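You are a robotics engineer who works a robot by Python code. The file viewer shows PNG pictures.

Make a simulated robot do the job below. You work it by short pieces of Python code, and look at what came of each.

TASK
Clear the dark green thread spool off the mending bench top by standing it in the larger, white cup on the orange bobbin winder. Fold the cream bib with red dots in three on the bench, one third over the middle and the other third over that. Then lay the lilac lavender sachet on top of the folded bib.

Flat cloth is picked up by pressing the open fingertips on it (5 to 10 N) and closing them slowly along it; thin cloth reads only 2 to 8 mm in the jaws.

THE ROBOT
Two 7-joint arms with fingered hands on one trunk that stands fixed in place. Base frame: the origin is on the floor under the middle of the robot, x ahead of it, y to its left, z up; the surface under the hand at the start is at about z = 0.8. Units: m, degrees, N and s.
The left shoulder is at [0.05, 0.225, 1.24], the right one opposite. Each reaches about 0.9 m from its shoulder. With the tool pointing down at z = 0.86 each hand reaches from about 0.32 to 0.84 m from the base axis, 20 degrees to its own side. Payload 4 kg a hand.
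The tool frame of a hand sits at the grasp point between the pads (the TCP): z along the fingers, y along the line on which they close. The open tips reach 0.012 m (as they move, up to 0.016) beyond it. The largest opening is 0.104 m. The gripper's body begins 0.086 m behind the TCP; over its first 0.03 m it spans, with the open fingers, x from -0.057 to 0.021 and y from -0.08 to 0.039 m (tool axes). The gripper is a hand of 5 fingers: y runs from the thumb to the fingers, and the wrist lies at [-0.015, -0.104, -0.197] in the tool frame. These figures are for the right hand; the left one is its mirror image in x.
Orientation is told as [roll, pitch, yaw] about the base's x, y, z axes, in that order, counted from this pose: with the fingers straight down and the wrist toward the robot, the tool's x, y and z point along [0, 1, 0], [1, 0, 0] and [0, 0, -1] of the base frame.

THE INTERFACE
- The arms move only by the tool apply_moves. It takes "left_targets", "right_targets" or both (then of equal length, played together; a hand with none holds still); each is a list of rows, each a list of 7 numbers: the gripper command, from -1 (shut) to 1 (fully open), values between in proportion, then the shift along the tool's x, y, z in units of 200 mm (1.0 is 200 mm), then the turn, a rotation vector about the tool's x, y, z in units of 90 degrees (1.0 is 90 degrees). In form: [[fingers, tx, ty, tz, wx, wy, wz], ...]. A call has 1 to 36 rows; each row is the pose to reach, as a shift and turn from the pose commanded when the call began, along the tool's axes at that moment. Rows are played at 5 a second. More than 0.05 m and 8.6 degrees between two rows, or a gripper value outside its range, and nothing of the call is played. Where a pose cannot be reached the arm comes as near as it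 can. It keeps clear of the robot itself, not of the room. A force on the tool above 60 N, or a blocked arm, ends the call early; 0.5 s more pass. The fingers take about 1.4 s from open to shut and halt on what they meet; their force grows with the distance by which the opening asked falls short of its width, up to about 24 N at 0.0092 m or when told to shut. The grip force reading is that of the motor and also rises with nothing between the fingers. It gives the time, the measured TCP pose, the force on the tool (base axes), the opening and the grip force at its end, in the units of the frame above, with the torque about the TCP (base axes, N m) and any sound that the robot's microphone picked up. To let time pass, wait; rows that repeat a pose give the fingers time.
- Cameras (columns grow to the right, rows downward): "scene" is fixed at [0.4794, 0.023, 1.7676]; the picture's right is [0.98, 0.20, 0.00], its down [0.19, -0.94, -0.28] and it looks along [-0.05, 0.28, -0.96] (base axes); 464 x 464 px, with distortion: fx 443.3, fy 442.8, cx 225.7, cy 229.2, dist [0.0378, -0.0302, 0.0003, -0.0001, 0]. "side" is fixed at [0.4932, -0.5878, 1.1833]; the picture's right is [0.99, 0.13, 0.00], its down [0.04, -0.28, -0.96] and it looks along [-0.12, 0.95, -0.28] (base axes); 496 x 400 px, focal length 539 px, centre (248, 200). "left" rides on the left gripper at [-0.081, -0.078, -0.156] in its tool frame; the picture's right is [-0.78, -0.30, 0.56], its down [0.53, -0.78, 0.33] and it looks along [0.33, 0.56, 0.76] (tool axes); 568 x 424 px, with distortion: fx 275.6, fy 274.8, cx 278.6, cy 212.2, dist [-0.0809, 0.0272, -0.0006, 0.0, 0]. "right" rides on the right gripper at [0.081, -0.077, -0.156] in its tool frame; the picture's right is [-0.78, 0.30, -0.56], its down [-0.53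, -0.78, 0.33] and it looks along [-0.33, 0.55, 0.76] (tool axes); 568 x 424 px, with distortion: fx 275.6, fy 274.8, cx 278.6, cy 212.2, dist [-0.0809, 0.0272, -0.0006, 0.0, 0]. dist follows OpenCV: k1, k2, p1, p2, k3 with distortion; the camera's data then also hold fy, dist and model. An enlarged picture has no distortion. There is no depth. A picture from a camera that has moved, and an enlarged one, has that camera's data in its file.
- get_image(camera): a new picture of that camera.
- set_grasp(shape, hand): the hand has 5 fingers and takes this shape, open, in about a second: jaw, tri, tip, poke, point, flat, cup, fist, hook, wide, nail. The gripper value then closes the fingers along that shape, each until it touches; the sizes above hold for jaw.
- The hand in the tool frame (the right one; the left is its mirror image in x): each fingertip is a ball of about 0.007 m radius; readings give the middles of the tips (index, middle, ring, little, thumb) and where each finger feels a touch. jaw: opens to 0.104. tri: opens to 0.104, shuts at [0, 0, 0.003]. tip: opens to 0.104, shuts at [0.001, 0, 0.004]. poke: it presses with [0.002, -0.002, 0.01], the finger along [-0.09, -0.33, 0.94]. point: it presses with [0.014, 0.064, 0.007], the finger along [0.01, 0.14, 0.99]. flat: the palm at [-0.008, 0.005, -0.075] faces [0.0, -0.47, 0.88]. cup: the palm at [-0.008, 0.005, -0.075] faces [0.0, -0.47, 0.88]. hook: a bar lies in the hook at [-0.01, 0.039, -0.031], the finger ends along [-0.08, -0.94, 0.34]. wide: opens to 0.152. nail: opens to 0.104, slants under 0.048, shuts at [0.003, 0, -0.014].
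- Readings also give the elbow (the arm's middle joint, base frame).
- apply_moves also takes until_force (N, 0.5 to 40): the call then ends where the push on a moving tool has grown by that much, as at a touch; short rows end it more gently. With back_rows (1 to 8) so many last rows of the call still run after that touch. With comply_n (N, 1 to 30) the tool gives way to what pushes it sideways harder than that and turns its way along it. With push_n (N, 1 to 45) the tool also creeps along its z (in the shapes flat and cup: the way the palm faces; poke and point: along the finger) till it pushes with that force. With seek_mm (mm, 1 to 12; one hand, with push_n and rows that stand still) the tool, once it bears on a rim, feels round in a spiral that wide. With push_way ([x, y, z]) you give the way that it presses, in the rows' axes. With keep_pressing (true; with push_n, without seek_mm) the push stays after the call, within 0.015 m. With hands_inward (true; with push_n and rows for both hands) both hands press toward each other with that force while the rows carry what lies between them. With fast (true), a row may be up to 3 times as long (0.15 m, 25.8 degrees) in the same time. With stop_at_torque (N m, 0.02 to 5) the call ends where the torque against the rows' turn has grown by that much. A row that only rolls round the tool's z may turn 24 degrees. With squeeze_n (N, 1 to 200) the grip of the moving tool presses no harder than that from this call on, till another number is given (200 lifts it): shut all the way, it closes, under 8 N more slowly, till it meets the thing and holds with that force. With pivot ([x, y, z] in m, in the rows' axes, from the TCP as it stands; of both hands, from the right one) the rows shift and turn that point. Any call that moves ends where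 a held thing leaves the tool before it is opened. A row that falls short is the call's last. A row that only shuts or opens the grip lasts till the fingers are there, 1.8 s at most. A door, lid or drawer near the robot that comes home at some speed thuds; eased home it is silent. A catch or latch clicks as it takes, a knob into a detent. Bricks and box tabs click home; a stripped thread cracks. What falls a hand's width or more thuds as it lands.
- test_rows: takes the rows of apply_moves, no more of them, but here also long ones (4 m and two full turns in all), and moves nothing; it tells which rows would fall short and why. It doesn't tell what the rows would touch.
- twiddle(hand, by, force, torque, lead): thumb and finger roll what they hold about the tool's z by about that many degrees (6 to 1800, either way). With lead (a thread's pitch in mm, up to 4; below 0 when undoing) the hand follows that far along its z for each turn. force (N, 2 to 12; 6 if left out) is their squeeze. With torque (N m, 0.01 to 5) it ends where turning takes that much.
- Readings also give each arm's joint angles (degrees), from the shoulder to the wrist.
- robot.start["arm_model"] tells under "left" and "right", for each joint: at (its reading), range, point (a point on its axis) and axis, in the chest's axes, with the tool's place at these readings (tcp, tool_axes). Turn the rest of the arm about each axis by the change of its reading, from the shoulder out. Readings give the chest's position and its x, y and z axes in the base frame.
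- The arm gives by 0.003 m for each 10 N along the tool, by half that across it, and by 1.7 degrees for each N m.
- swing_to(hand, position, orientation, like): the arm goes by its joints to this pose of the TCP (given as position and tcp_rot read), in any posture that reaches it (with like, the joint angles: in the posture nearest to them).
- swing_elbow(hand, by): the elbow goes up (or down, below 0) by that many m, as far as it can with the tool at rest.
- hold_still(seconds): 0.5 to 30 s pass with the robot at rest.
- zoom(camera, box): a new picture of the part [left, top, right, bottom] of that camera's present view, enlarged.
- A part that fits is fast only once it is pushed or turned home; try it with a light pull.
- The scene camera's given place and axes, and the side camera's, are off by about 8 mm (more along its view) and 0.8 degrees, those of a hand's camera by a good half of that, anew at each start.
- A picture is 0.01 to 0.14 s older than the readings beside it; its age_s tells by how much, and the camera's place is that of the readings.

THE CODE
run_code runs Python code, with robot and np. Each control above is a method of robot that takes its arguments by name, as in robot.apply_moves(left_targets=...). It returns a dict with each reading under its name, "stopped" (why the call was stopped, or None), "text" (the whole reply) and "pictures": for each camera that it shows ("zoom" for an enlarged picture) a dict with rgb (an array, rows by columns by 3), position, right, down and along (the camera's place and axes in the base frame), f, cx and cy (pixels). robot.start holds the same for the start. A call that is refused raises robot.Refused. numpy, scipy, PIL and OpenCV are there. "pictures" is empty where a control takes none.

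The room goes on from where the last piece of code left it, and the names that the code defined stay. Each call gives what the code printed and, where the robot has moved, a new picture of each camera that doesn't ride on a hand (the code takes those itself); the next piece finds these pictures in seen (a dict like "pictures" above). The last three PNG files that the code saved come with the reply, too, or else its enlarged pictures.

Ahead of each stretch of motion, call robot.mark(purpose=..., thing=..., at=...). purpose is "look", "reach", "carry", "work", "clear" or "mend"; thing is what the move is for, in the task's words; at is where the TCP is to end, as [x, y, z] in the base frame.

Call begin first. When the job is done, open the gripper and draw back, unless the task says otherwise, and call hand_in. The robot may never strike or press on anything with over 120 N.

Request:
begin()

```text
The code runs in /workdir/runs/start0.
time_s: 0.0
left_position: [0.4577, 0.4471, 1.1461]
left_tcp_rot: [0.1, 0.1, 0.0]
left_contact_force: [-0.6, -0.5, -0.5]
left_moment: [-0.03, -0.01, -0.01]
left_gripper_width: 0.1033
left_grip_force: 0.1
left_shape: jaw
left_fingertips: [[-0.0063, 0.0581, 0.003], [0.0113, 0.0589, 0.0037], [0.0285, 0.0597, -0.0004], [0.0426, 0.0576, -0.0185], [0.0001, -0.0592, 0.0025]]
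left_joint angles: [13.8, 79.3, 12.6, 115.2, 76.4, -84.4, 22.6]
left_elbow: [0.0837, 0.5671, 1.1852]
right_position: [0.5321, -0.0206, 1.0573]
right_tcp_rot: [-0.1, 0.0, -0.1]
right_contact_force: [-0.2, -0.7, 0.5]
right_moment: [0.03, 0.0, 0.01]
right_gripper_width: 0.1035
right_grip_force: 0.0
right_shape: jaw
right_fingertips: [[0.0063, 0.0575, 0.0033], [-0.0103, 0.0582, 0.0037], [-0.028, 0.059, -0.0003], [-0.0435, 0.0569, -0.0188], [-0.0002, -0.0583, 0.0019]]
right_joint angles: [82.6, 25.4, -79.1, 110.0, 49.5, -93.8, 79.3]
right_elbow: [0.3722, -0.3547, 1.2057]
chest position: [0.0002, -0.0, 1.2402]
chest axes: [[1.0, 0.0, 0.0], [0.0, 1.0, 0.0], [0.0, 0.0, 1.0]]
at 0 s; pictures: scene, side
```

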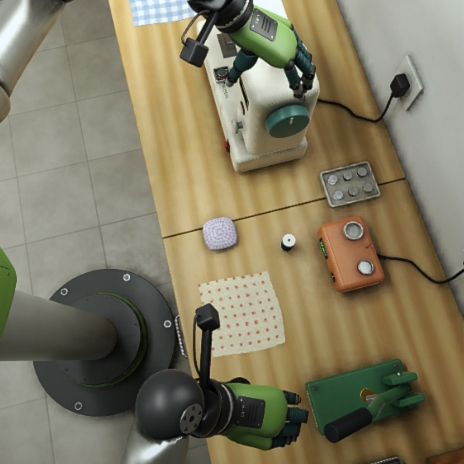

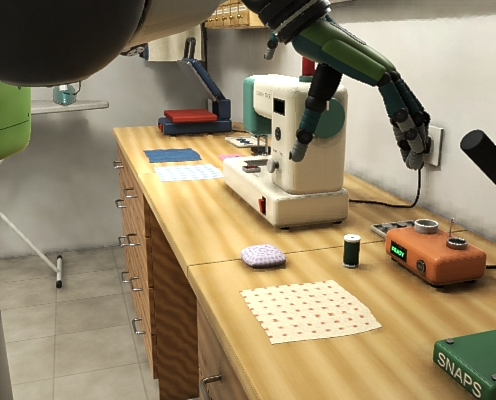

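```python
import numpy as np, cv2
from PIL import Image
print(robot.start.keys())
for c,p in robot.start['pictures'].items():
    print(c,{k:v for k,v in p.items() if k!='rgb'})
print(robot.start['arm_model'])
z1=robot.zoom(camera='scene',box=[180,250,300,370])
z2=robot.zoom(camera='scene',box=[270,190,390,310])
z3=robot.zoom(camera='side',box=[330,190,496,310])
for z in (z1,z2,z3):
    p=z['pictures']['zoom'];print(p['rgb'].shape,{k:v for k,v in p.items() if k!='rgb'})
```

```text
dict_keys(['stopped', 'text', 'time_s', 'left_position', 'left_tcp_rot', 'left_contact_force', 'left_moment', 'left_gripper_width', 'left_grip_force', 'left_shape', 'left_fingertips', 'left_joint angles', 'left_elbow', 'right_position', 'right_tcp_rot', 'right_contact_force', 'right_moment', 'right_gripper_width', 'right_grip_force', 'right_shape', 'right_fingertips', 'right_joint angles', 'right_elbow', 'chest position', 'chest axes', 'pictures', 'arm_model'])
scene {'position': array([0.4794, 0.023 , 1.7676]), 'right': array([0.9808, 0.1953, 0.    ]), 'down': array([ 0.1874, -0.9413, -0.2808]), 'along': array([-0.0548,  0.2754, -0.9598]), 'f': 443.3, 'cx': 225.7, 'cy': 229.2, 'fy': 442.8, 'dist': array([ 0.0378, -0.0302,  0.0003, -0.0001,  0.    ]), 'model': 'radial', 'age_s': 0.095}
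right {'position': array([0.4551, 0.0605, 1.2133]), 'right': array([ 0.2954, -0.7773,  0.5555]), 'down': array([-0.7777, -0.5332, -0.3327]), 'along': array([ 0.5548, -0.3338, -0.7621]), 'f': 275.6, 'cx': 278.6, 'cy': 212.2, 'fy': 274.8, 'dist': array([-0.0809,  0.0272, -0.0006,  0.    ,  0.    ]), 'model': 'radial', 'age_s': 0.068}
left {'position': array([0.3812, 0.3648, 1.3026]), 'right': array([-0.2977, -0.7759, -0.5563]), 'down': array([-0.7762,  0.5359, -0.3321]), 'along': array([ 0.5557,  0.3329, -0.7617]), 'f': 275.6, 'cx': 278.6, 'cy': 212.2, 'fy': 274.8, 'dist': array([-0.0809,  0.0272, -0.0006,  0.    ,  0.    ]), 'model': 'radial', 'age_s': 0.072}
side {'position': array([ 0.4932, -0.5878,  1.1833]), 'right': array([0.9919, 0.1272, 0.    ]), 'down': array([ 0.0361, -0.2819, -0.9588]), 'along': array([-0.1219,  0.951 , -0.2842]), 'f': 538.6, 'cx': 248.0, 'cy': 200.0, 'age_s': 0.072}
{'left': {'at': [13.78, 79.34, 12.58, 115.24, 76.41, -84.4, 22.6], 'range': [[-66.0, 170.0], [-23.0, 147.0], [-147.0, 147.0], [2.0, 144.0], [-164.0, 164.0], [-115.0, 115.0], [-172.0, 172.0]], 'point': [[0.05, 0.155, 0.0], [0.05, 0.225, 0.0], [0.0546, 0.3282, -0.0189], [0.0834, 0.5698, -0.054], [0.1755, 0.5475, -0.0034], [0.3533, 0.4616, 0.1032], [0.3864, 0.4616, 0.0593]], 'axis': [[0.0, -1.0, 0.0], [0.9712, 0.0, 0.2382], [-0.044, -0.9828, 0.1796], [0.4401, -0.1805, -0.8797], [-0.7925, 0.3826, -0.4749], [-0.3071, -0.9231, -0.2313], [-0.6018, 0.0001, 0.7986]], 'slides': [False, False, False, False, False, False, False], 'tcp': [0.4578, 0.4466, -0.0941], 'tool_axes': [[0.0002, 1.0, 0.0], [1.0, -0.0002, 0.0], [0.0, 0.0, -1.0]]}, 'right': {'at': [82.57, 25.39, -79.1, 110.01, 49.47, -93.83, 79.31], 'range': [[-66.0, 170.0], [-23.0, 147.0], [-147.0, 147.0], [2.0, 144.0], [-164.0, 164.0], [-115.0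, 115.0], [-172.0, 172.0]], 'point': [[0.05, -0.155, 0.0], [0.05, -0.225, 0.0], [0.1441, -0.27, -0.0123], [0.3724, -0.3573, -0.0382], [0.4037, -0.2558, -0.0221], [0.4281, -0.0358, 0.0149], [0.4612, -0.0358, -0.0291]], 'axis': [[0.0, -1.0, 0.0], [-0.1294, 0.0, -0.9916], [0.8958, -0.4287, -0.1169], [0.0467, -0.1708, 0.9842], [0.1087, 0.9803, 0.1649], [0.7851, -0.1864, 0.5907], [0.6012, -0.0003, -0.7991]], 'slides': [False, False, False, False, False, False, False], 'tcp': [0.5324, -0.0208, -0.1824], 'tool_axes': [[0.0009, 1.0, 0.0003], [1.0, -0.0009, -0.0008], [-0.0008, 0.0003, -1.0]]}}
(464, 464, 3) {'position': array([0.4794, 0.023 , 1.7676]), 'right': array([0.9808, 0.1953, 0.    ]), 'down': array([ 0.1874, -0.9413, -0.2808]), 'along': array([-0.0548,  0.2754, -0.9598]), 'f': 1715.1, 'cx': 176.6, 'cy': -80.0, 'age_s': 0.095}
(464, 464, 3) {'position': array([0.4794, 0.023 , 1.7676]), 'right': array([0.9808, 0.1953, 0.    ]), 'down': array([ 0.1874, -0.9413, -0.2808]), 'along': array([-0.0548,  0.2754, -0.9598]), 'f': 1714.0, 'cx': -169.7, 'cy': 151.7, 'age_s': 0.095}
(400, 496, 3) {'position': array([ 0.4932, -0.5878,  1.1833]), 'right': array([0.9919, 0.1272, 0.    ]), 'down': array([ 0.0361, -0.2819, -0.9588]), 'along': array([-0.1219,  0.951 , -0.2842]), 'f': 1609.4, 'cx': -245.0, 'cy': 50.6, 'age_s': 0.072}
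at 0 s; pictures: 002_zoom.png, 003_zoom.png, 004_zoom.png
```

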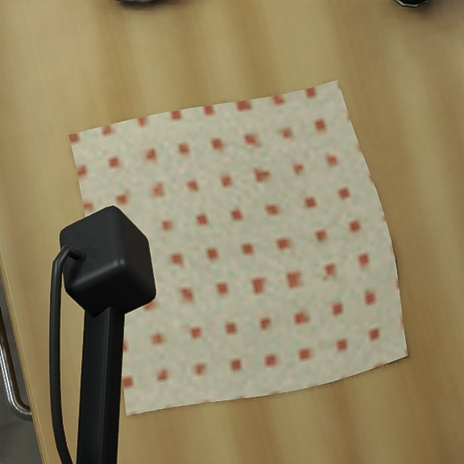

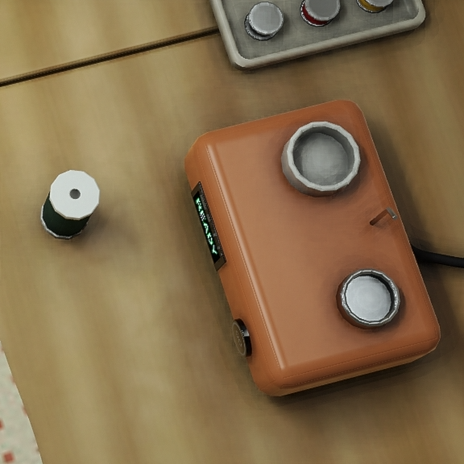

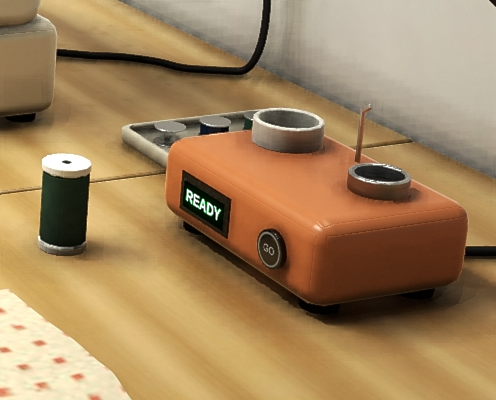

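```python
def save(p,name,scale=1):
    im=Image.fromarray(p['rgb'])
    if scale!=1: im=im.resize((int(im.width*scale),int(im.height*scale)),Image.LANCZOS)
    im.save(name)
def ray(p,u,v):
    fy=p.get('fy',p['f'])
    if p.get('dist') is not None:
        K=np.array([[p['f'],0,p['cx']],[0,fy,p['cy']],[0,0,1]])
        x,y=cv2.undistortPoints(np.array([[[u,v]]],float),K,np.array(p['dist'],float))[0,0]
    else:
        x,y=(u-p['cx'])/p['f'],(v-p['cy'])/fy
    d=x*np.array(p['right'])+y*np.array(p['down'])+np.array(p['along'])
    return np.array(p['position']),d/np.linalg.norm(d)
def onz(p,u,v,z):
    o,d=ray(p,u,v); return o+d*(z-o[2])/d[2]
def tri(*obs):
    A=np.zeros((3,3));b=np.zeros(3);rs=[]
    for p,u,v in obs:
        o,d=ray(p,u,v);M=np.eye(3)-np.outer(d,d);A+=M;b+=M@o;rs.append((o,M))
    X=np.linalg.solve(A,b)
    return X,[round(float(np.linalg.norm(M@(X-o))),4) for o,M in rs]
def proj(p,X):
    X=np.atleast_2d(X)-np.array(p['position'])
    c=np.stack([X@p['right'],X@p['down'],X@p['along']],1)
    K=np.array([[p['f'],0,p['cx']],[0,p.get('fy',p['f']),p['cy']],[0,0,1]])
    d=np.array(p['dist'],float) if p.get('dist') is not None else np.zeros(5)
    return cv2.projectPoints(c,np.zeros(3),np.zeros(3),K,d)[0][:,0]
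np.set_printoptions(precision=4,suppress=True)
Z1,Z2,Z3=[z['pictures']['zoom'] for z in (z1,z2,z3)]
R0=robot.get_image(camera='right')['pictures']['right']; L0=robot.get_image(camera='left')['pictures']['left']
Z4=robot.zoom(camera='side',box=[220,230,400,360])['pictures']['zoom']
save(R0,'r0.png',1.5);save(L0,'l0.png',1.5);save(Z4,'z4.png',1.5)
print('spool top',tri((Z2,75,193),(Z3,66,162)))
print('cup top',tri((Z2,324,156),(Z3,288,119)))
print('cup2 top',tri((Z2,370,297),(Z3,379,173)))
```

```text
spool top (array([0.5613, 0.2856, 0.8632]), [0.0021, 0.0021])
cup top (array([0.6887, 0.3273, 0.8804]), [0.0014, 0.0014])
cup2 top (array([0.7231, 0.2563, 0.8755]), [0.001, 0.001])
at 0 s; pictures: r0.png, l0.png, z4.png
```

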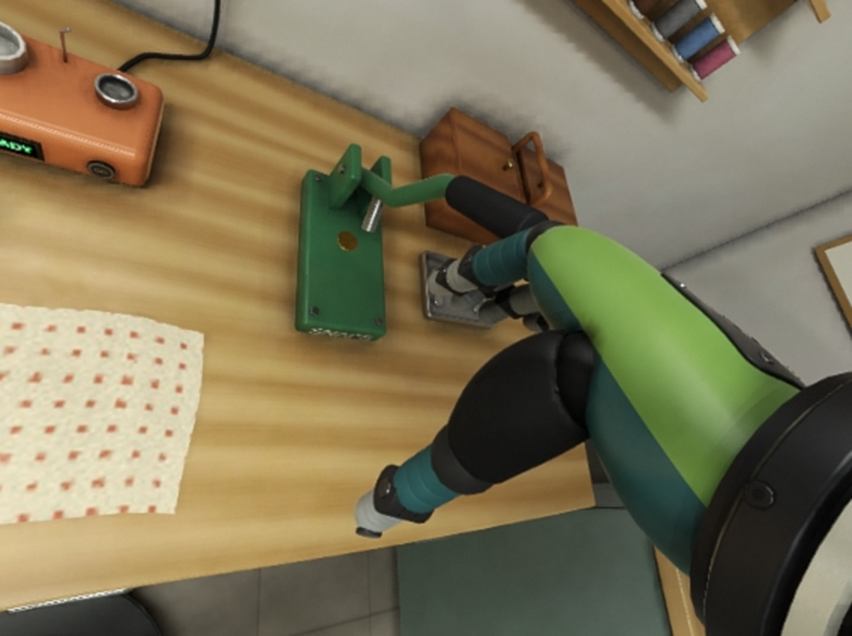

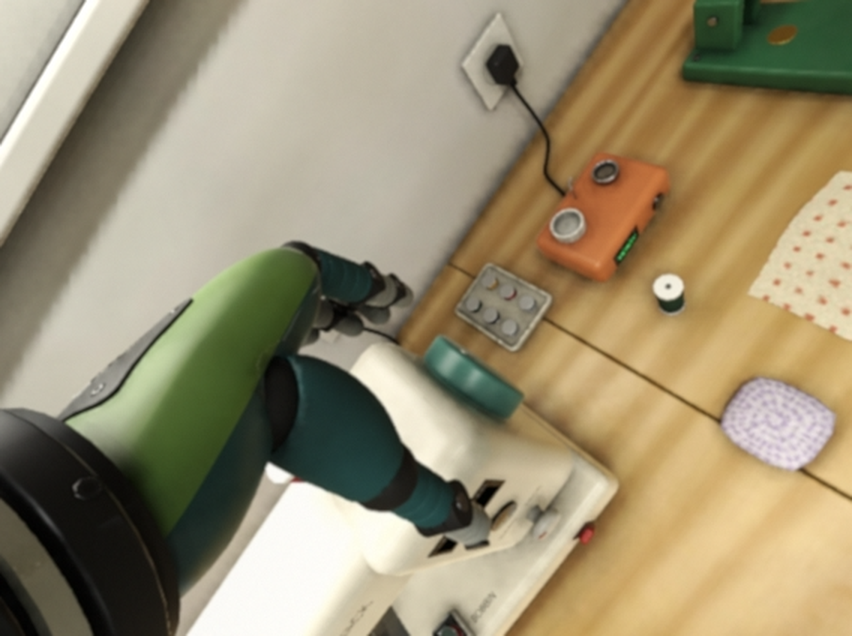

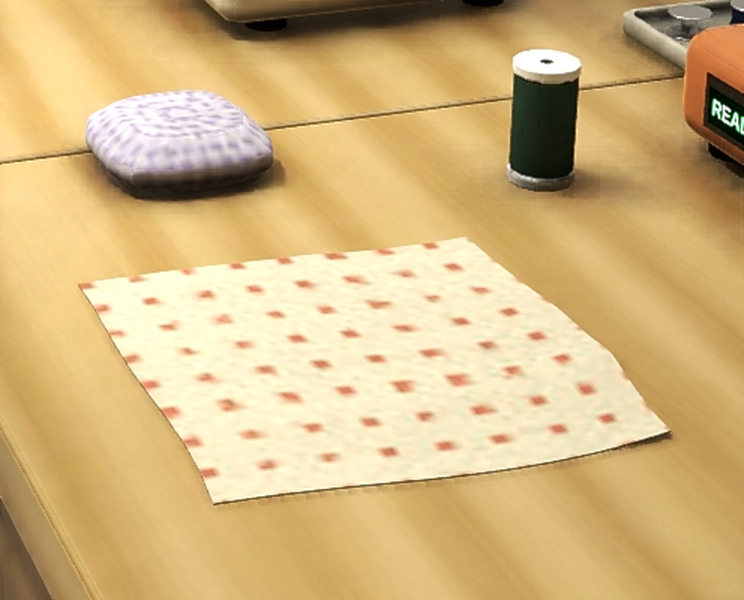

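```python
Z5=robot.zoom(camera='left',box=[340,90,480,230])['pictures']['zoom']
Z6=robot.zoom(camera='left',box=[440,100,568,330])['pictures']['zoom']
Z7=robot.zoom(camera='right',box=[0,0,170,130])['pictures']['zoom']
for z in (Z5,Z6,Z7): print(z['rgb'].shape)
save(Z5,'z5.png',1.5);save(Z6,'z6.png',1.5);save(Z7,'z7.png',1.5)
for n,a,b in [('A',(68,135),(79,284)),('B',(338,80),(467,237)),('C',(409,357),(671,432)),('D',(126,416),(214,504))]:
    print(n,tri((Z1,*a),(Z4,b[0]/1.5,b[1]/1.5)),onz(Z1,*a,0.8))
print(tri((Z1,409,357),(R0,204/1.5,332/1.5)),tri((Z1,126,416),(R0,176/1.5,513/1.5)))
```

```text
(421, 568, 3)
(421, 568, 3)
(421, 568, 3)
A (array([0.3865, 0.162 , 0.8118]), [0.0032, 0.0032]) [0.3886 0.164  0.8   ]
B (array([0.5304, 0.2227, 0.8117]), [0.0023, 0.0023]) [0.5334 0.2251 0.8   ]
C (array([0.5935, 0.0807, 0.8113]), [0.0026, 0.0026]) [0.5975 0.0812 0.8   ]
D (array([0.4491, 0.0204, 0.8097]), [0.0031, 0.0031]) [0.4519 0.0206 0.8   ]
(array([0.5966, 0.0818, 0.8077]), [0.001, 0.001]) (array([0.4522, 0.0207, 0.8027]), [0.0002, 0.0002])
at 0 s; pictures: z5.png, z6.png, z7.png
```

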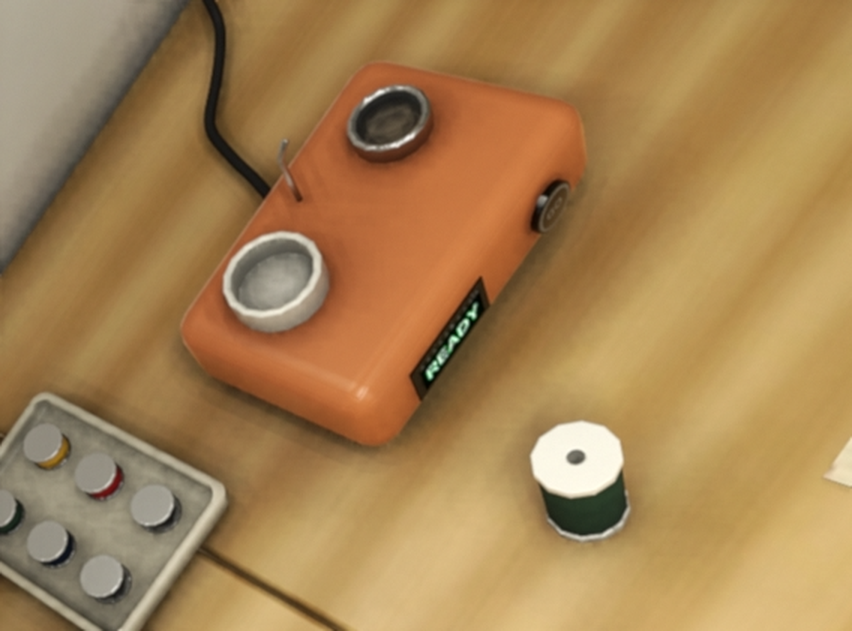

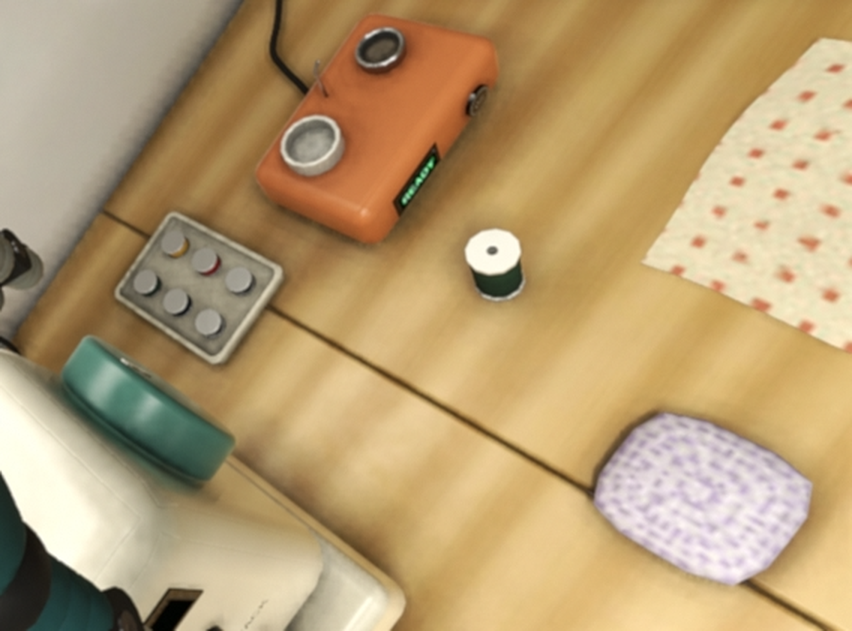

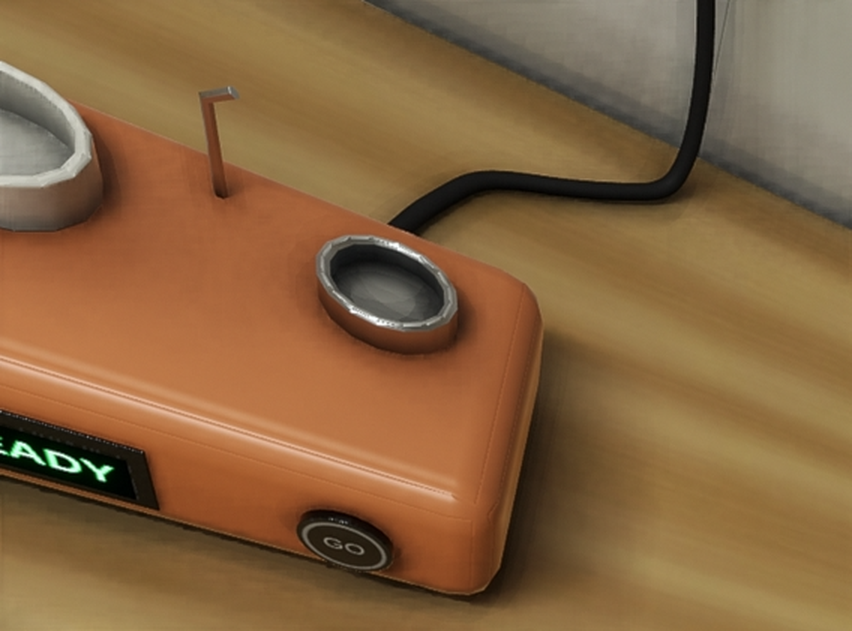

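```python
from scipy.optimize import least_squares
from scipy.spatial.transform import Rotation as Rot
CAMS=['scene','side','left','right']
OBS=[]
def ob(name,cam,p,u,v,s=1.0,sig=1.5): OBS.append((name,cam,p,(u+0.5)/s-0.5,(v+0.5)/s-0.5,sig))
def corr(p,c):
    Rm=np.stack([p['right'],p['down'],p['along']],1)
    U,_,Vt=np.linalg.svd(Rm);Rm=U@Vt
    q=dict(p);R2=Rm@Rot.from_rotvec(c[3:]).as_matrix()
    q['position']=np.array(p['position'])+Rm@c[:3];q['right'],q['down'],q['along']=R2.T
    return q
ob('spool','scene',Z2,75,193);ob('spool','side',Z3,66,162);ob('spool','left',Z5,576,457,1.5);ob('spool','side',Z4,546,62,1.5)
ob('cup','scene',Z2,324,156);ob('cup','side',Z3,288,119);ob('cup','left',Z5,273,272,1.5)
ob('cup2','scene',Z2,370,297);ob('cup2','side',Z3,379,173);ob('cup2','left',Z5,388,117,1.5);ob('cup2','right',Z7,387,283,1.5)
ob('go','side',Z3,268,249);ob('go','left',Z5,554,208,1.5);ob('go','right',Z7,344,545,1.5);ob('go','scene',Z2,239,338,sig=3)
ob('pinb','scene',Z2,373,223);ob('pinb','side',Z3,357,162,sig=3);ob('pinb','left',Z5,299,199,1.5);ob('pinb','right',Z7,222,195,1.5)
for n,a,b in [('A',(68,135),(79,284)),('B',(338,80),(467,237)),('C',(409,357),(671,432)),('D',(126,416),(214,504))]:
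    ob(n,'scene',Z1,*a);ob(n,'side',Z4,*b,1.5)
ob('B','left',Z6,642,262,1.5);ob('B','left',Z5,824,477,1.5);ob('C','left',Z6,820,38,1.5,sig=6)
OBS.pop()
ob('C','right',R0,204,332,1.5,sig=1);ob('D','right',R0,176,513,1.5,sig=1)
KNOWN={}
PLANE={'A','B','D'}
def BA(verbose=True,zprior=(0.801,0.01)):
    names=sorted({o[0] for o in OBS}-set(KNOWN))
    X0=[]
    for n in names:
        oo=[(o[2],o[3],o[4]) for o in OBS if o[0]==n]
        X0.append(tri(*oo)[0] if len(oo)>1 else onz(*oo[0],0.8))
    def res(x):
        C={c:x[6*i:6*i+6] for i,c in enumerate(CAMS)};P=dict(zip(names,x[25:].reshape(-1,3)));P.update(KNOWN);r=[]
        for n,c,p,u,v,s in OBS:
            r+=list((proj(corr(p,C[c]),P[n])[0]-[u,v])/s)
        for c in CAMS:
            k=1 if c in('scene','side') else 0.55
            r+=list(C[c][:3]/(np.array([.005,.005,.008])*k))+list(C[c][3:]/(np.radians(0.5)*k))
        for n in PLANE:
            if n in P: r.append((P[n][2]-x[24])/0.0007)
        r.append((x[24]-zprior[0])/zprior[1])
        return np.array(r)
    s=least_squares(res,np.r_[np.zeros(24),0.8,np.ravel(X0)])
    x=s.x;C={c:x[6*i:6*i+6] for i,c in enumerate(CAMS)};P=dict(zip(names,x[25:].reshape(-1,3)))
    sd=np.sqrt(np.diag(np.linalg.inv(s.jac.T@s.jac)))
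    if verbose:
        print('cost',s.cost,'z',x[24],sd[24])
        for c in CAMS: print(c,C[c][:3],np.degrees(C[c][3:]))
        for i,n in enumerate(names): print(n,P[n],sd[25+3*i:28+3*i])
        rr=s.fun[:2*len(OBS)].reshape(-1,2)
        print([(o[0],o[1],np.round(r,1).tolist()) for o,r in zip(OBS,rr) if np.abs(r).max()>1.5])
    return C,P
C,P=BA()
Z8=robot.zoom(camera='side',box=[270,100,450,190])['pictures']['zoom']
Z9=robot.zoom(camera='scene',box=[190,200,310,280])['pictures']['zoom']
save(Z8,'z8.png',1.5);save(Z9,'z9.png',1.5)
```

```text
cost 3.15668504173936 z 0.8052521763745414 0.004317856609998597
scene [-0.0007  0.     -0.0007] [-0.0274 -0.1132 -0.0108]
side [0.0045 0.002  0.0047] [-0.3327 -0.0959 -0.1369]
left [-0.0015 -0.0002 -0.0004] [ 0.103  -0.1188  0.0441]
right [0.0003 0.0023 0.0002] [-0.202   0.0501 -0.0247]
A [0.3866 0.1622 0.8053] [0.0027 0.0027 0.0044]
B [0.5307 0.2228 0.8053] [0.0028 0.0026 0.0044]
C [0.5941 0.08   0.8064] [0.0029 0.0025 0.0042]
D [0.4498 0.0193 0.8052] [0.0026 0.0026 0.0043]
cup [0.6894 0.3285 0.8731] [0.0035 0.0028 0.0042]
cup2 [0.724  0.2574 0.8686] [0.0036 0.0026 0.0041]
go [0.6653 0.2294 0.8336] [0.0033 0.0026 0.0043]
pinb [0.7236 0.3011 0.8586] [0.0037 0.0028 0.0043]
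spool [0.5618 0.2865 0.8559] [0.0029 0.0026 0.0042]
[]
at 0 s; pictures: z8.png, z9.png
```

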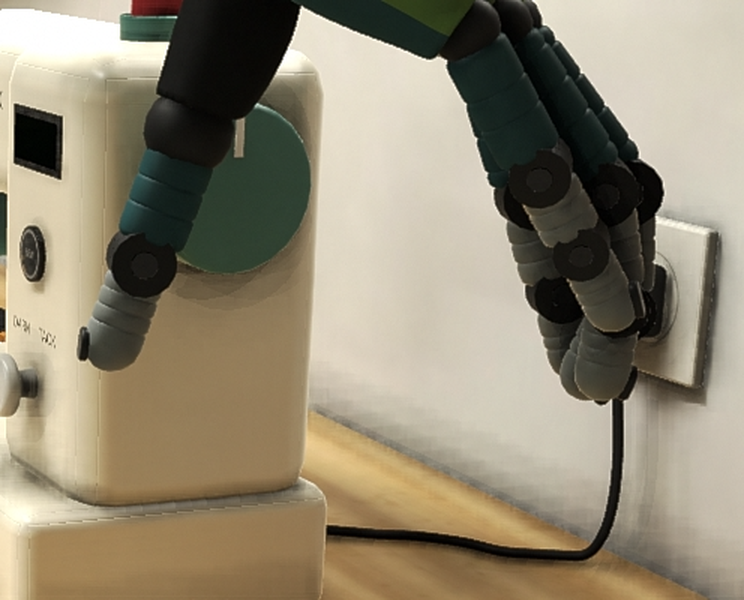

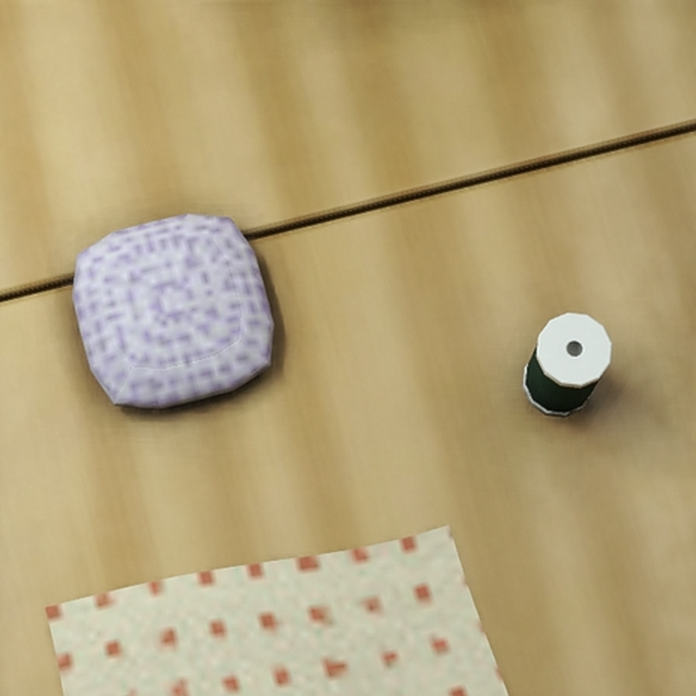

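```python
RB=np.array([[0,1,0],[1,0,0],[0,0,-1]],float).T
def RM(rpy): return Rot.from_euler('xyz',rpy,degrees=True).as_matrix()@RB
def RPY(R): return Rot.from_matrix(R@RB.T).as_euler('xyz',degrees=True)
def pose(r,h): return np.array(r[h+'_position'],float),RM(r[h+'_tcp_rot'])
def tips(r,h):
    p,R=pose(r,h); return p+np.array(r[h+'_fingertips'])@R.T
S=robot.start
KNOWN['rth0']=tips(S,'right')[4];KNOWN['lth0']=tips(S,'left')[4]
for c,p,k,s in (('side',Z8,'rth0',1.5),('right',R0,'rth0',1.5),('left',L0,'lth0',1.5)):
    print(c,proj(corr(p,C[c]),KNOWN[k])*s)
sc=corr(S['pictures']['scene'],C['scene']);sd_=corr(S['pictures']['side'],C['side'])
print('machine base',onz(sc,236,171,0.82),onz(sc,306,157,0.82))
print('wheel',tri((sc,290,126),(sd_,326,121)))
print('machine top',tri((sc,258,100),(sd_,295,82)))
print('press handle',tri((sc,334,432),(sd_,470,143)))
print('bench edge',onz(sc,163,238,0.805),onz(sc,190,365,0.805))
z2c=corr(Z2,C['scene'])
print('spool d',np.linalg.norm(onz(z2c,50,193,.856)-onz(z2c,100,193,.856)),'cup out',np.linalg.norm(onz(z2c,286,156,.873)-onz(z2c,362,156,.873)),'in',np.linalg.norm(onz(z2c,293,156,.873)-onz(z2c,355,156,.873)))
z9c=corr(Z9,C['scene'])
for uv in [(76,262),(225,213),(272,362),(120,405),(172,297)]: print('sachet',onz(z9c,uv[0]/1.5,uv[1]/1.5,0.82))
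print(tri((z9c,172/1.5,297/1.5),(corr(Z4,C['side']),178/1.5,110/1.5),(corr(Z6,C['left']),706/1.5,497/1.5)))
Za=robot.zoom(camera='right',box=[220,315,290,368])['pictures']['zoom']
Zb=robot.zoom(camera='left',box=[280,320,350,373])['pictures']['zoom']
Zc=robot.zoom(camera='right',box=[0,190,160,360])['pictures']['zoom']
print(proj(corr(Za,C['right']),KNOWN['rth0']),proj(corr(Zb,C['left']),KNOWN['lth0']))
```

```text
side [[101.13   359.8842]]
right [[367.8446 519.0668]]
left [[471.9481 532.0063]]
machine base [0.4187 0.4364 0.82  ] [0.5722 0.5029 0.82  ]
wheel (array([0.5127, 0.4549, 1.0268]), [0.0006, 0.0006])
machine top (array([0.4498, 0.4512, 1.0993]), [0.0015, 0.0015])
press handle (array([ 0.6454, -0.0436,  1.0823]), [0.0013, 0.0013])
bench edge [0.2877 0.2504 0.805 ] [ 0.4069 -0.0039  0.805 ]
spool d 0.027514617250722292 cup out 0.04127842096818864 in 0.03367450129608594
sachet [0.3715 0.2932 0.82  ]
sachet [0.4239 0.3238 0.82  ]
sachet [0.453  0.2689 0.82  ]
sachet [0.3997 0.2411 0.82  ]
sachet [0.4105 0.2867 0.82  ]
(array([0.4101, 0.2835, 0.8278]), [0.0014, 0.001, 0.0021])
[[211.0126 243.8148]] [[278.9186 271.4505]]
at 0 s; pictures: 013_zoom.png, 014_zoom.png, 015_zoom.png
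```

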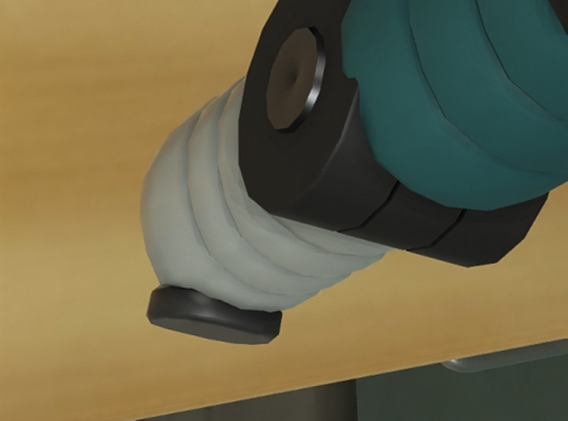

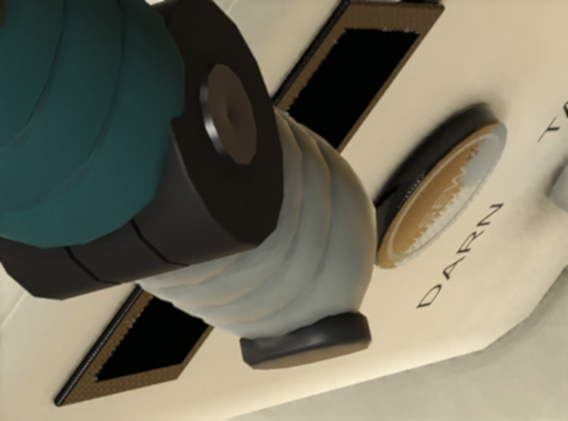

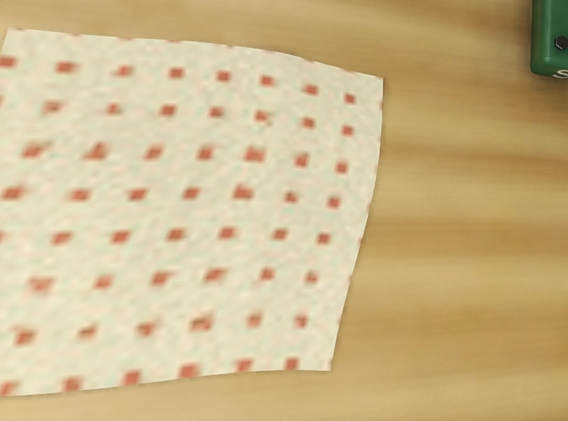

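```python
ob('rth0','side',Z8,113,346,1.5,sig=3)
ob('rth0','right',Za,208,236,sig=12);ob('lth0','left',Zb,309,264,sig=12)
C,P=BA()
from scipy.interpolate import CubicSpline, PchipInterpolator
CMD={h:pose(S,h) for h in ('left','right')}; GR={'left':1.0,'right':1.0}
def g_of(w): return float(np.clip(2*w/0.104-1,-1,1))
def rows_from(h,poses,base=None):
    p0,R0_=base or CMD[h]
    return [[float(g)]+list(R0_.T@(p-p0)/0.2)+list(Rot.from_matrix(R0_.T@R).as_rotvec(degrees=True)/90) for p,R,g in poses]
def path(h,wps,step=0.035,astep=6.5,n=None,ease=True):
    # wps: (pos, rpy or matrix, g); smooth curve through them
    p0,R0_=CMD[h]
    Q=[np.r_[p0,0,0,0,GR[h]]]
    for p,r,g in wps:
        R=RM(r) if np.ndim(r)==1 else r
        Q.append(np.r_[p,Rot.from_matrix(R0_.T@R).as_rotvec(degrees=True),g])
    Q=np.array(Q)
    d=np.maximum(np.maximum(np.linalg.norm(np.diff(Q[:,:3],axis=0),axis=1)/step,np.linalg.norm(np.diff(Q[:,3:6],axis=0),axis=1)/astep),0.2)
    t=np.r_[0,np.cumsum(d)];f=PchipInterpolator(t,Q)
    if n is None: n=int(np.ceil(t[-1]*(1.25 if ease else 1)))+(1 if ease else 0)
    s=np.arange(1,n+1)/n
    if ease: s=0.5*s+0.5*(3*s**2-2*s**3)
    return [(q[:3],R0_@Rot.from_rotvec(q[3:6],degrees=True).as_matrix(),q[6]) for q in f(s*t[-1])]
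LAST={}
def go(left=None,right=None,show=True,**kw):
    a={};pl={'left':left,'right':right}
    n=max(len(v) for v in pl.values() if v)
    for h,v in pl.items():
        if v:
            v=list(v)+[v[-1]]*(n-len(v));pl[h]=v;a[h+'_targets']=rows_from(h,v)
    r=robot.apply_moves(**a,**kw);LAST['r']=r
    for h,v in pl.items():
        if v:
            GR[h]=v[-1][2]
            CMD[h]=(v[-1][0],v[-1][1]) if (r['stopped'] is None and not any(k in kw for k in('push_n','comply_n'))) else pose(r,h)
            if show: rep(r,h)
    return r
def rep(r,h):
    print(h,'t',r['time_s'],'stop',r['stopped'],'pos',r[h+'_position'],'rot',r[h+'_tcp_rot'],'F',r[h+'_contact_force'],'w',r[h+'_gripper_width'],'gf',r[h+'_grip_force'],'elbow',r[h+'_elbow'])
def test(h,poses,base=None):
    print(robot.test_rows(**{h+'_targets':rows_from(h,poses,base)})['text'])
yaw=25
pl=path('left',[([0.485,0.36,1.135],[0,0,8],0.8),([0.535,0.295,1.04],[0,0,19],0.5),([0.562,0.285,0.915],[0,0,yaw],0.2)])
print(len(pl));test('left',pl)
test('left',pl+[(np.array([0.562,0.285,0.84]),RM([0,0,yaw]),0),(np.array([0.562,0.285,0.93]),RM([0,0,yaw]),0),(np.array([0.689,0.328,0.93]),RM([0,0,yaw]),0),(np.array([0.689,0.328,0.89]),RM([0,0,yaw]),0)])
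```

```text
cost 5.426964424494962 z 0.8008860022397052 0.002476172218533414
scene [-0.001  -0.0002 -0.0028] [-0.0331 -0.1255 -0.0257]
side [0.0005 0.0051 0.0025] [-0.37    0.0911 -0.3936]
left [-0.0033  0.0004  0.    ] [ 0.0413 -0.0271  0.2033]
right [0.0003 0.0029 0.0006] [-0.2459  0.0064 -0.0673]
A [0.3857 0.1624 0.8008] [0.0014 0.0018 0.0025]
B [0.5307 0.2236 0.801 ] [0.0014 0.0016 0.0025]
C [0.5943 0.0798 0.8027] [0.0015 0.0016 0.0025]
D [0.4491 0.0186 0.8009] [0.0012 0.0016 0.0024]
cup [0.6902 0.3298 0.8701] [0.002  0.0017 0.0027]
cup2 [0.7249 0.2582 0.8656] [0.002  0.0017 0.0026]
go [0.666  0.2302 0.8302] [0.0018 0.0016 0.0027]
pinb [0.7245 0.3023 0.8556] [0.0021 0.0018 0.0028]
spool [0.562  0.2877 0.8521] [0.0014 0.0016 0.0025]
[]
14
every row is in reach
left fingertips at the last pose, as now bent (base frame): [[0.618, 0.303, 0.912], [0.611, 0.319, 0.911], [0.605, 0.335, 0.915], [0.596, 0.347, 0.934], [0.509, 0.259, 0.913]]
every row is in reach
left fingertips at the last pose, as now bent (base frame): [[0.745, 0.346, 0.888], [0.738, 0.362, 0.886], [0.732, 0.378, 0.89], [0.723, 0.39, 0.909], [0.636, 0.302, 0.888]]
at 0 s; pictures: scene, side
```

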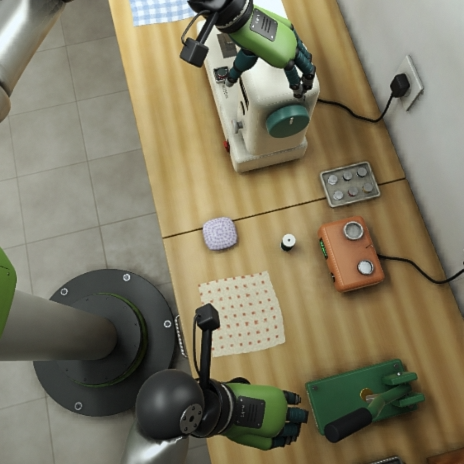

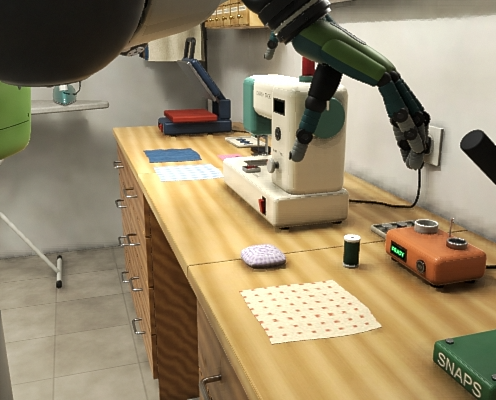

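```python
robot.mark(purpose='reach',thing='dark green thread spool',at=[0.563,0.2854,0.840])
pl=path('left',[([0.485,0.36,1.135],[0,0,8],0.8),([0.535,0.297,1.04],[0,0,19],0.5),([0.563,0.2854,0.89],[0,0,yaw],0.15)])
r=go(left=pl)
L1=robot.get_image(camera='left')['pictures']['left'];save(L1,'l1.png',1.5)
print(proj(corr(L1,C['left']),[P['spool'],P['cup']]))
print(r['left_fingertips'],r['left_joint angles'])
```

```text
left t 3.4 stop None pos [0.5647, 0.2826, 0.8901] rot [0.0, 0.0, 25.0] F [0.6, 0.5, -0.5] w 0.0603 gf 0.1 elbow [0.2105, 0.4634, 1.0352]
[[304.5434 275.1758]
 [262.1875 144.804 ]]
[[-0.0059, 0.0367, 0.0042], [0.0109, 0.037, 0.004], [0.0265, 0.0384, 0.0001], [0.0435, 0.0401, -0.0117], [0.0002, -0.0374, 0.0024]] [35.1, 44.4, -43.0, 106.1, 21.8, -85.8, 65.4]
at 3 s; pictures: scene, side, l1.png
```

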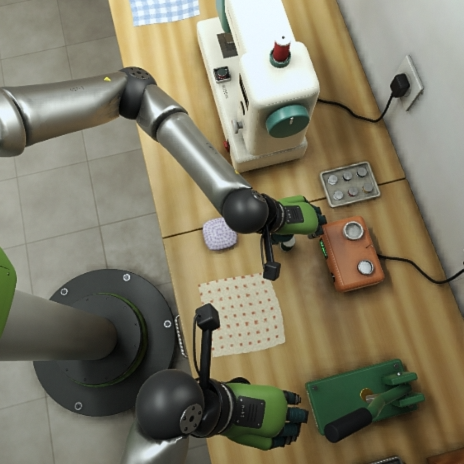

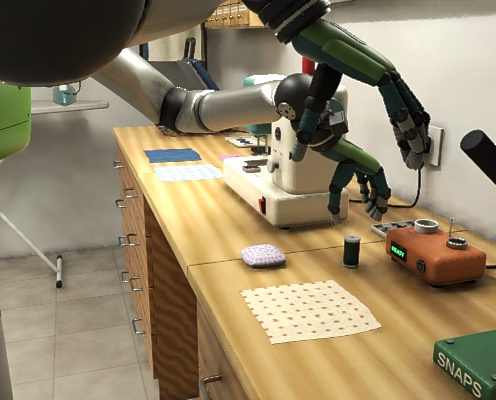

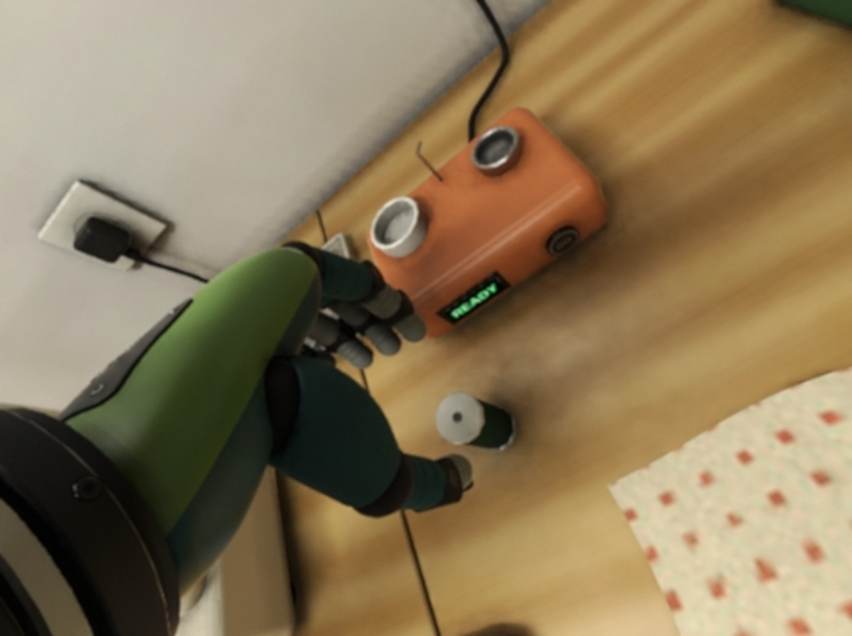

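```python
q=robot.zoom(camera='left',box=[220,60,420,310]);Zd=q['pictures']['zoom'];print(q['text'])
Ze=robot.zoom(camera='left',box=[230,120,310,180])['pictures']['zoom']
Zf=robot.zoom(camera='left',box=[265,245,365,320])['pictures']['zoom']
Zg=robot.zoom(camera='side',box=[310,180,410,275])['pictures']['zoom']
print(proj(corr(Ze,C['left']),[P['cup']]),proj(corr(Zf,C['left']),[P['spool']]),proj(corr(Zg,C['side']),tips(r,'left')))
print(r['text'])
```

```text
1.62 times; it has an f, cx and cy of its own
[[230.2322 176.1628]] [[223.491  166.0889]] [[317.0794 162.4854]
 [296.2545 149.137 ]
 [280.5829 128.3393]
 [265.6368  89.0846]
 [142.63   170.6573]]
time_s: 3.4
left_position: [0.5647, 0.2826, 0.8901]
left_tcp_rot: [0.0, 0.0, 25.0]
left_contact_force: [0.6, 0.5, -0.5]
left_moment: [0.0, 0.01, -0.04]
left_gripper_width: 0.0603
left_grip_force: 0.1
left_shape: jaw
left_fingertips: [[-0.0059, 0.0367, 0.0042], [0.0109, 0.037, 0.004], [0.0265, 0.0384, 0.0001], [0.0435, 0.0401, -0.0117], [0.0002, -0.0374, 0.0024]]
left_joint angles: [35.1, 44.4, -43.0, 106.1, 21.8, -85.8, 65.4]
left_elbow: [0.2105, 0.4634, 1.0352]
right_position: [0.5321, -0.0207, 1.0573]
right_tcp_rot: [-0.1, 0.0, -0.2]
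right_contact_force: [-0.5, 0.8, -0.4]
right_moment: [0.01, -0.01, -0.02]
right_gripper_width: 0.1035
right_grip_force: 0.1
right_shape: jaw
right_fingertips: [[0.0063, 0.0575, 0.0033], [-0.0103, 0.0582, 0.0037], [-0.028, 0.059, -0.0003], [-0.0435, 0.0569, -0.0188], [-0.0002, -0.0583, 0.0019]]
right_joint angles: [82.6, 25.4, -79.1, 110.0, 49.5, -93.8, 79.3]
right_elbow: [0.3722, -0.3547, 1.2057]
left joints allow a turn about the tool's z of: [220.0, -110.0]
chest position: [0.0003, -0.0, 1.2402]
chest axes: [[1.0, 0.0, -0.0001], [0.0, 1.0, 0.0], [0.0001, 0.0, 1.0]]
at 3 s; pictures: 023_zoom.png, 024_zoom.png, 025_zoom.png
```

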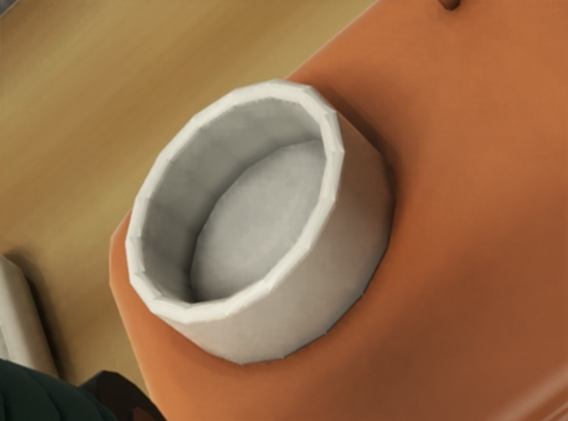

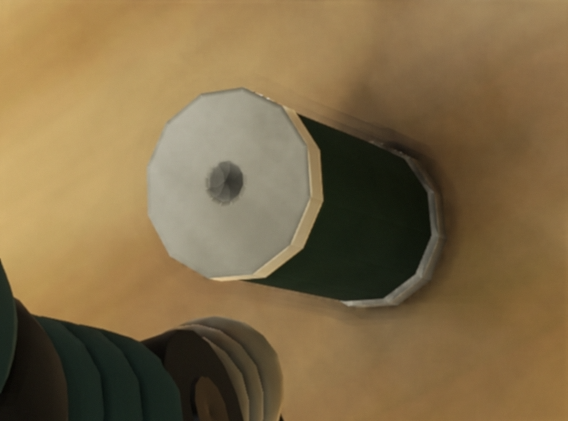

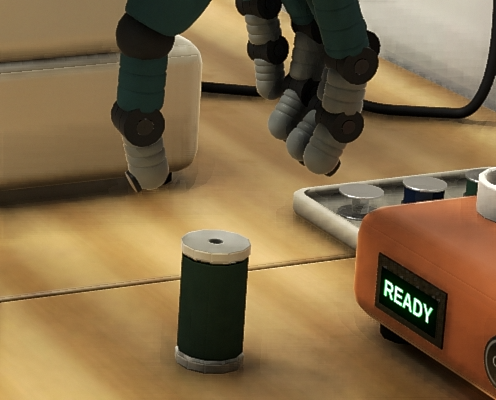

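```python
ob('cup','left',Ze,235,201,sig=5);ob('spool','left',Zf,226,183,sig=5);ob('spool','side',Zg,216,241,sig=2)
KNOWN['lth1']=tips(r,'left')[4];KNOWN['lix1']=tips(r,'left')[0]
ob('lth1','side',Zg,150,172,sig=4);ob('lix1','side',Zg,320,158,sig=4)
ob('cup2','left',L1,495,147,1.5,sig=1);ob('go','left',L1,564,241,1.5,sig=1);ob('pinb','left',L1,441,180,1.5,sig=1);ob('B','left',L1,609,486,1.5,sig=1)
C,P=BA()
print(robot.get_image(camera='left')['pictures']['left']['position'],L1['position'])
```

```text
cost 10.303168980300406 z 0.8010583065243798 0.001474652779957653
scene [-0.001   0.0003 -0.0009] [-0.0661 -0.2293 -0.0346]
side [0.0018 0.0048 0.0023] [-0.3929 -0.0998 -0.2682]
left [-0.0033 -0.0013 -0.0013] [-0.1425  0.1032  0.458 ]
right [0.0002 0.0032 0.0015] [-0.3521 -0.0594 -0.1931]
A [0.3842 0.1613 0.801 ] [0.0012 0.0015 0.0015]
B [0.5286 0.2224 0.801 ] [0.0008 0.0011 0.0014]
C [0.5926 0.079  0.8027] [0.001  0.0012 0.0017]
D [0.4478 0.0178 0.8011] [0.001  0.0012 0.0015]
cup [0.688  0.3284 0.8694] [0.001  0.0013 0.0015]
cup2 [0.7227 0.2569 0.8653] [0.0011 0.0012 0.0015]
go [0.6641 0.2289 0.8302] [0.0009 0.0011 0.0016]
pinb [0.7223 0.3009 0.8553] [0.0012 0.0013 0.0017]
spool [0.5602 0.2866 0.8521] [0.0007 0.0012 0.0013]
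[]
[0.529  0.1755 1.0465] [0.529  0.1755 1.0465]
at 3 s; pictures: none, as the robot has not moved
```

```python
robot.mark(purpose='reach',thing='dark green thread spool',at=[0.5613,0.2843,0.840])
r=go(left=path('left',[([0.5605,0.2855,0.840],[0,0,yaw],-0.05)],step=0.025))
Zg=robot.zoom(camera='side',box=[310,190,410,285])['pictures']['zoom']
Zh=robot.zoom(camera='left',box=[220,190,380,320])['pictures']['zoom']
print(tips(r,'left'))
```

```text
left t 4.7 stop None pos [0.5627, 0.2848, 0.8416] rot [0.0, 0.0, 25.0] F [-0.4, 0.8, -1.2] w 0.0486 gf 0.0 elbow [0.2015, 0.4558, 1.0211]
[[0.5944 0.2927 0.8376]
 [0.5863 0.3086 0.8365]
 [0.581  0.3229 0.8419]
 [0.576  0.3387 0.8527]
 [0.5335 0.2704 0.839 ]]
at 5 s; pictures: scene, side, 028_zoom.png, 029_zoom.png
```

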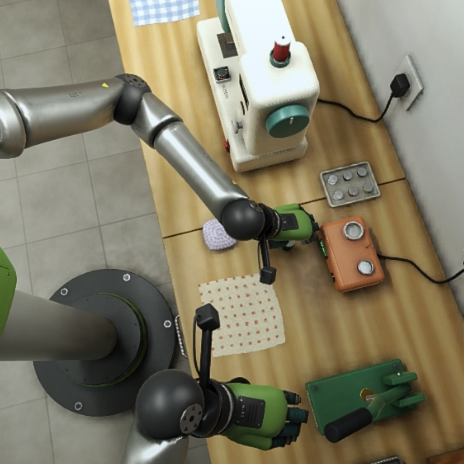

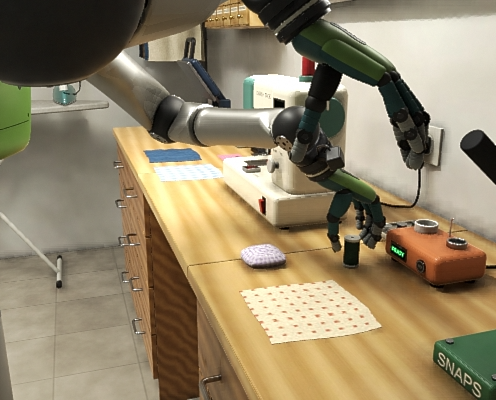

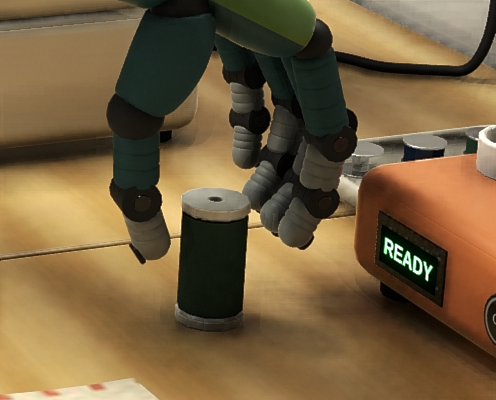

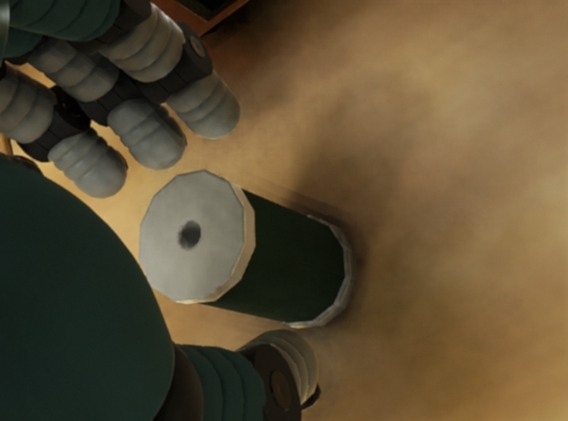

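```python
p,R=CMD['left']
r=go(left=[(p,R,-1)],squeeze_n=8)
print(r['text'])
Zg=robot.zoom(camera='side',box=[310,190,410,285])['pictures']['zoom']
Zh=robot.zoom(camera='left',box=[220,190,380,320])['pictures']['zoom']
```

```text
left t 6.5 stop None pos [0.5627, 0.2848, 0.8421] rot [0.0, 0.0, 25.0] F [0.2, 0.1, 0.9] w 0.0196 gf 6.1 elbow [0.2015, 0.4558, 1.0211]
time_s: 6.5
left_position: [0.5627, 0.2848, 0.8421]
left_tcp_rot: [0.0, 0.0, 25.0]
left_contact_force: [0.2, 0.1, 0.9]
left_mean force: [-0.07, 0.01, 0.21]
left_moment: [0.0, 0.0, 0.0]
left_gripper_width: 0.0196
left_grip_force: 6.1
left_shape: jaw
left_fingertips: [[-0.0063, 0.0169, 0.0041], [0.0112, 0.0176, 0.0035], [0.0268, 0.0124, 0.0002], [0.0428, 0.0135, -0.0124], [-0.0011, -0.0193, 0.0035]]
left_touch: [[-0.0038, 0.0118, 0.0039], [0.007, 0.0128, 0.0037], -, -, [0.0001, -0.0127, 0.003]]
left_joint angles: [31.0, 43.2, -44.3, 102.3, 17.8, -79.9, 66.8]
left_elbow: [0.2015, 0.4558, 1.0211]
right_position: [0.5321, -0.0207, 1.0573]
right_tcp_rot: [-0.1, 0.0, -0.2]
right_contact_force: [-0.6, -0.5, 0.5]
right_mean force: [-0.02, 0.2, -0.12]
right_moment: [0.01, 0.03, 0.01]
right_gripper_width: 0.1035
right_grip_force: 0.1
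right_shape: jaw
right_fingertips: [[0.0063, 0.0575, 0.0033], [-0.0103, 0.0582, 0.0037], [-0.028, 0.059, -0.0003], [-0.0435, 0.0569, -0.0188], [-0.0002, -0.0583, 0.0019]]
right_joint angles: [82.6, 25.4, -79.1, 110.0, 49.5, -93.8, 79.3]
right_elbow: [0.3722, -0.3547, 1.2057]
left joints allow a turn about the tool's z of: [220.0, -110.0]
chest position: [0.0002, -0.0, 1.2402]
chest axes: [[1.0, 0.0, 0.0], [0.0, 1.0, 0.0], [0.0, 0.0, 1.0]]
at 7 s; pictures: scene, side, 032_zoom.png, 033_zoom.png
```

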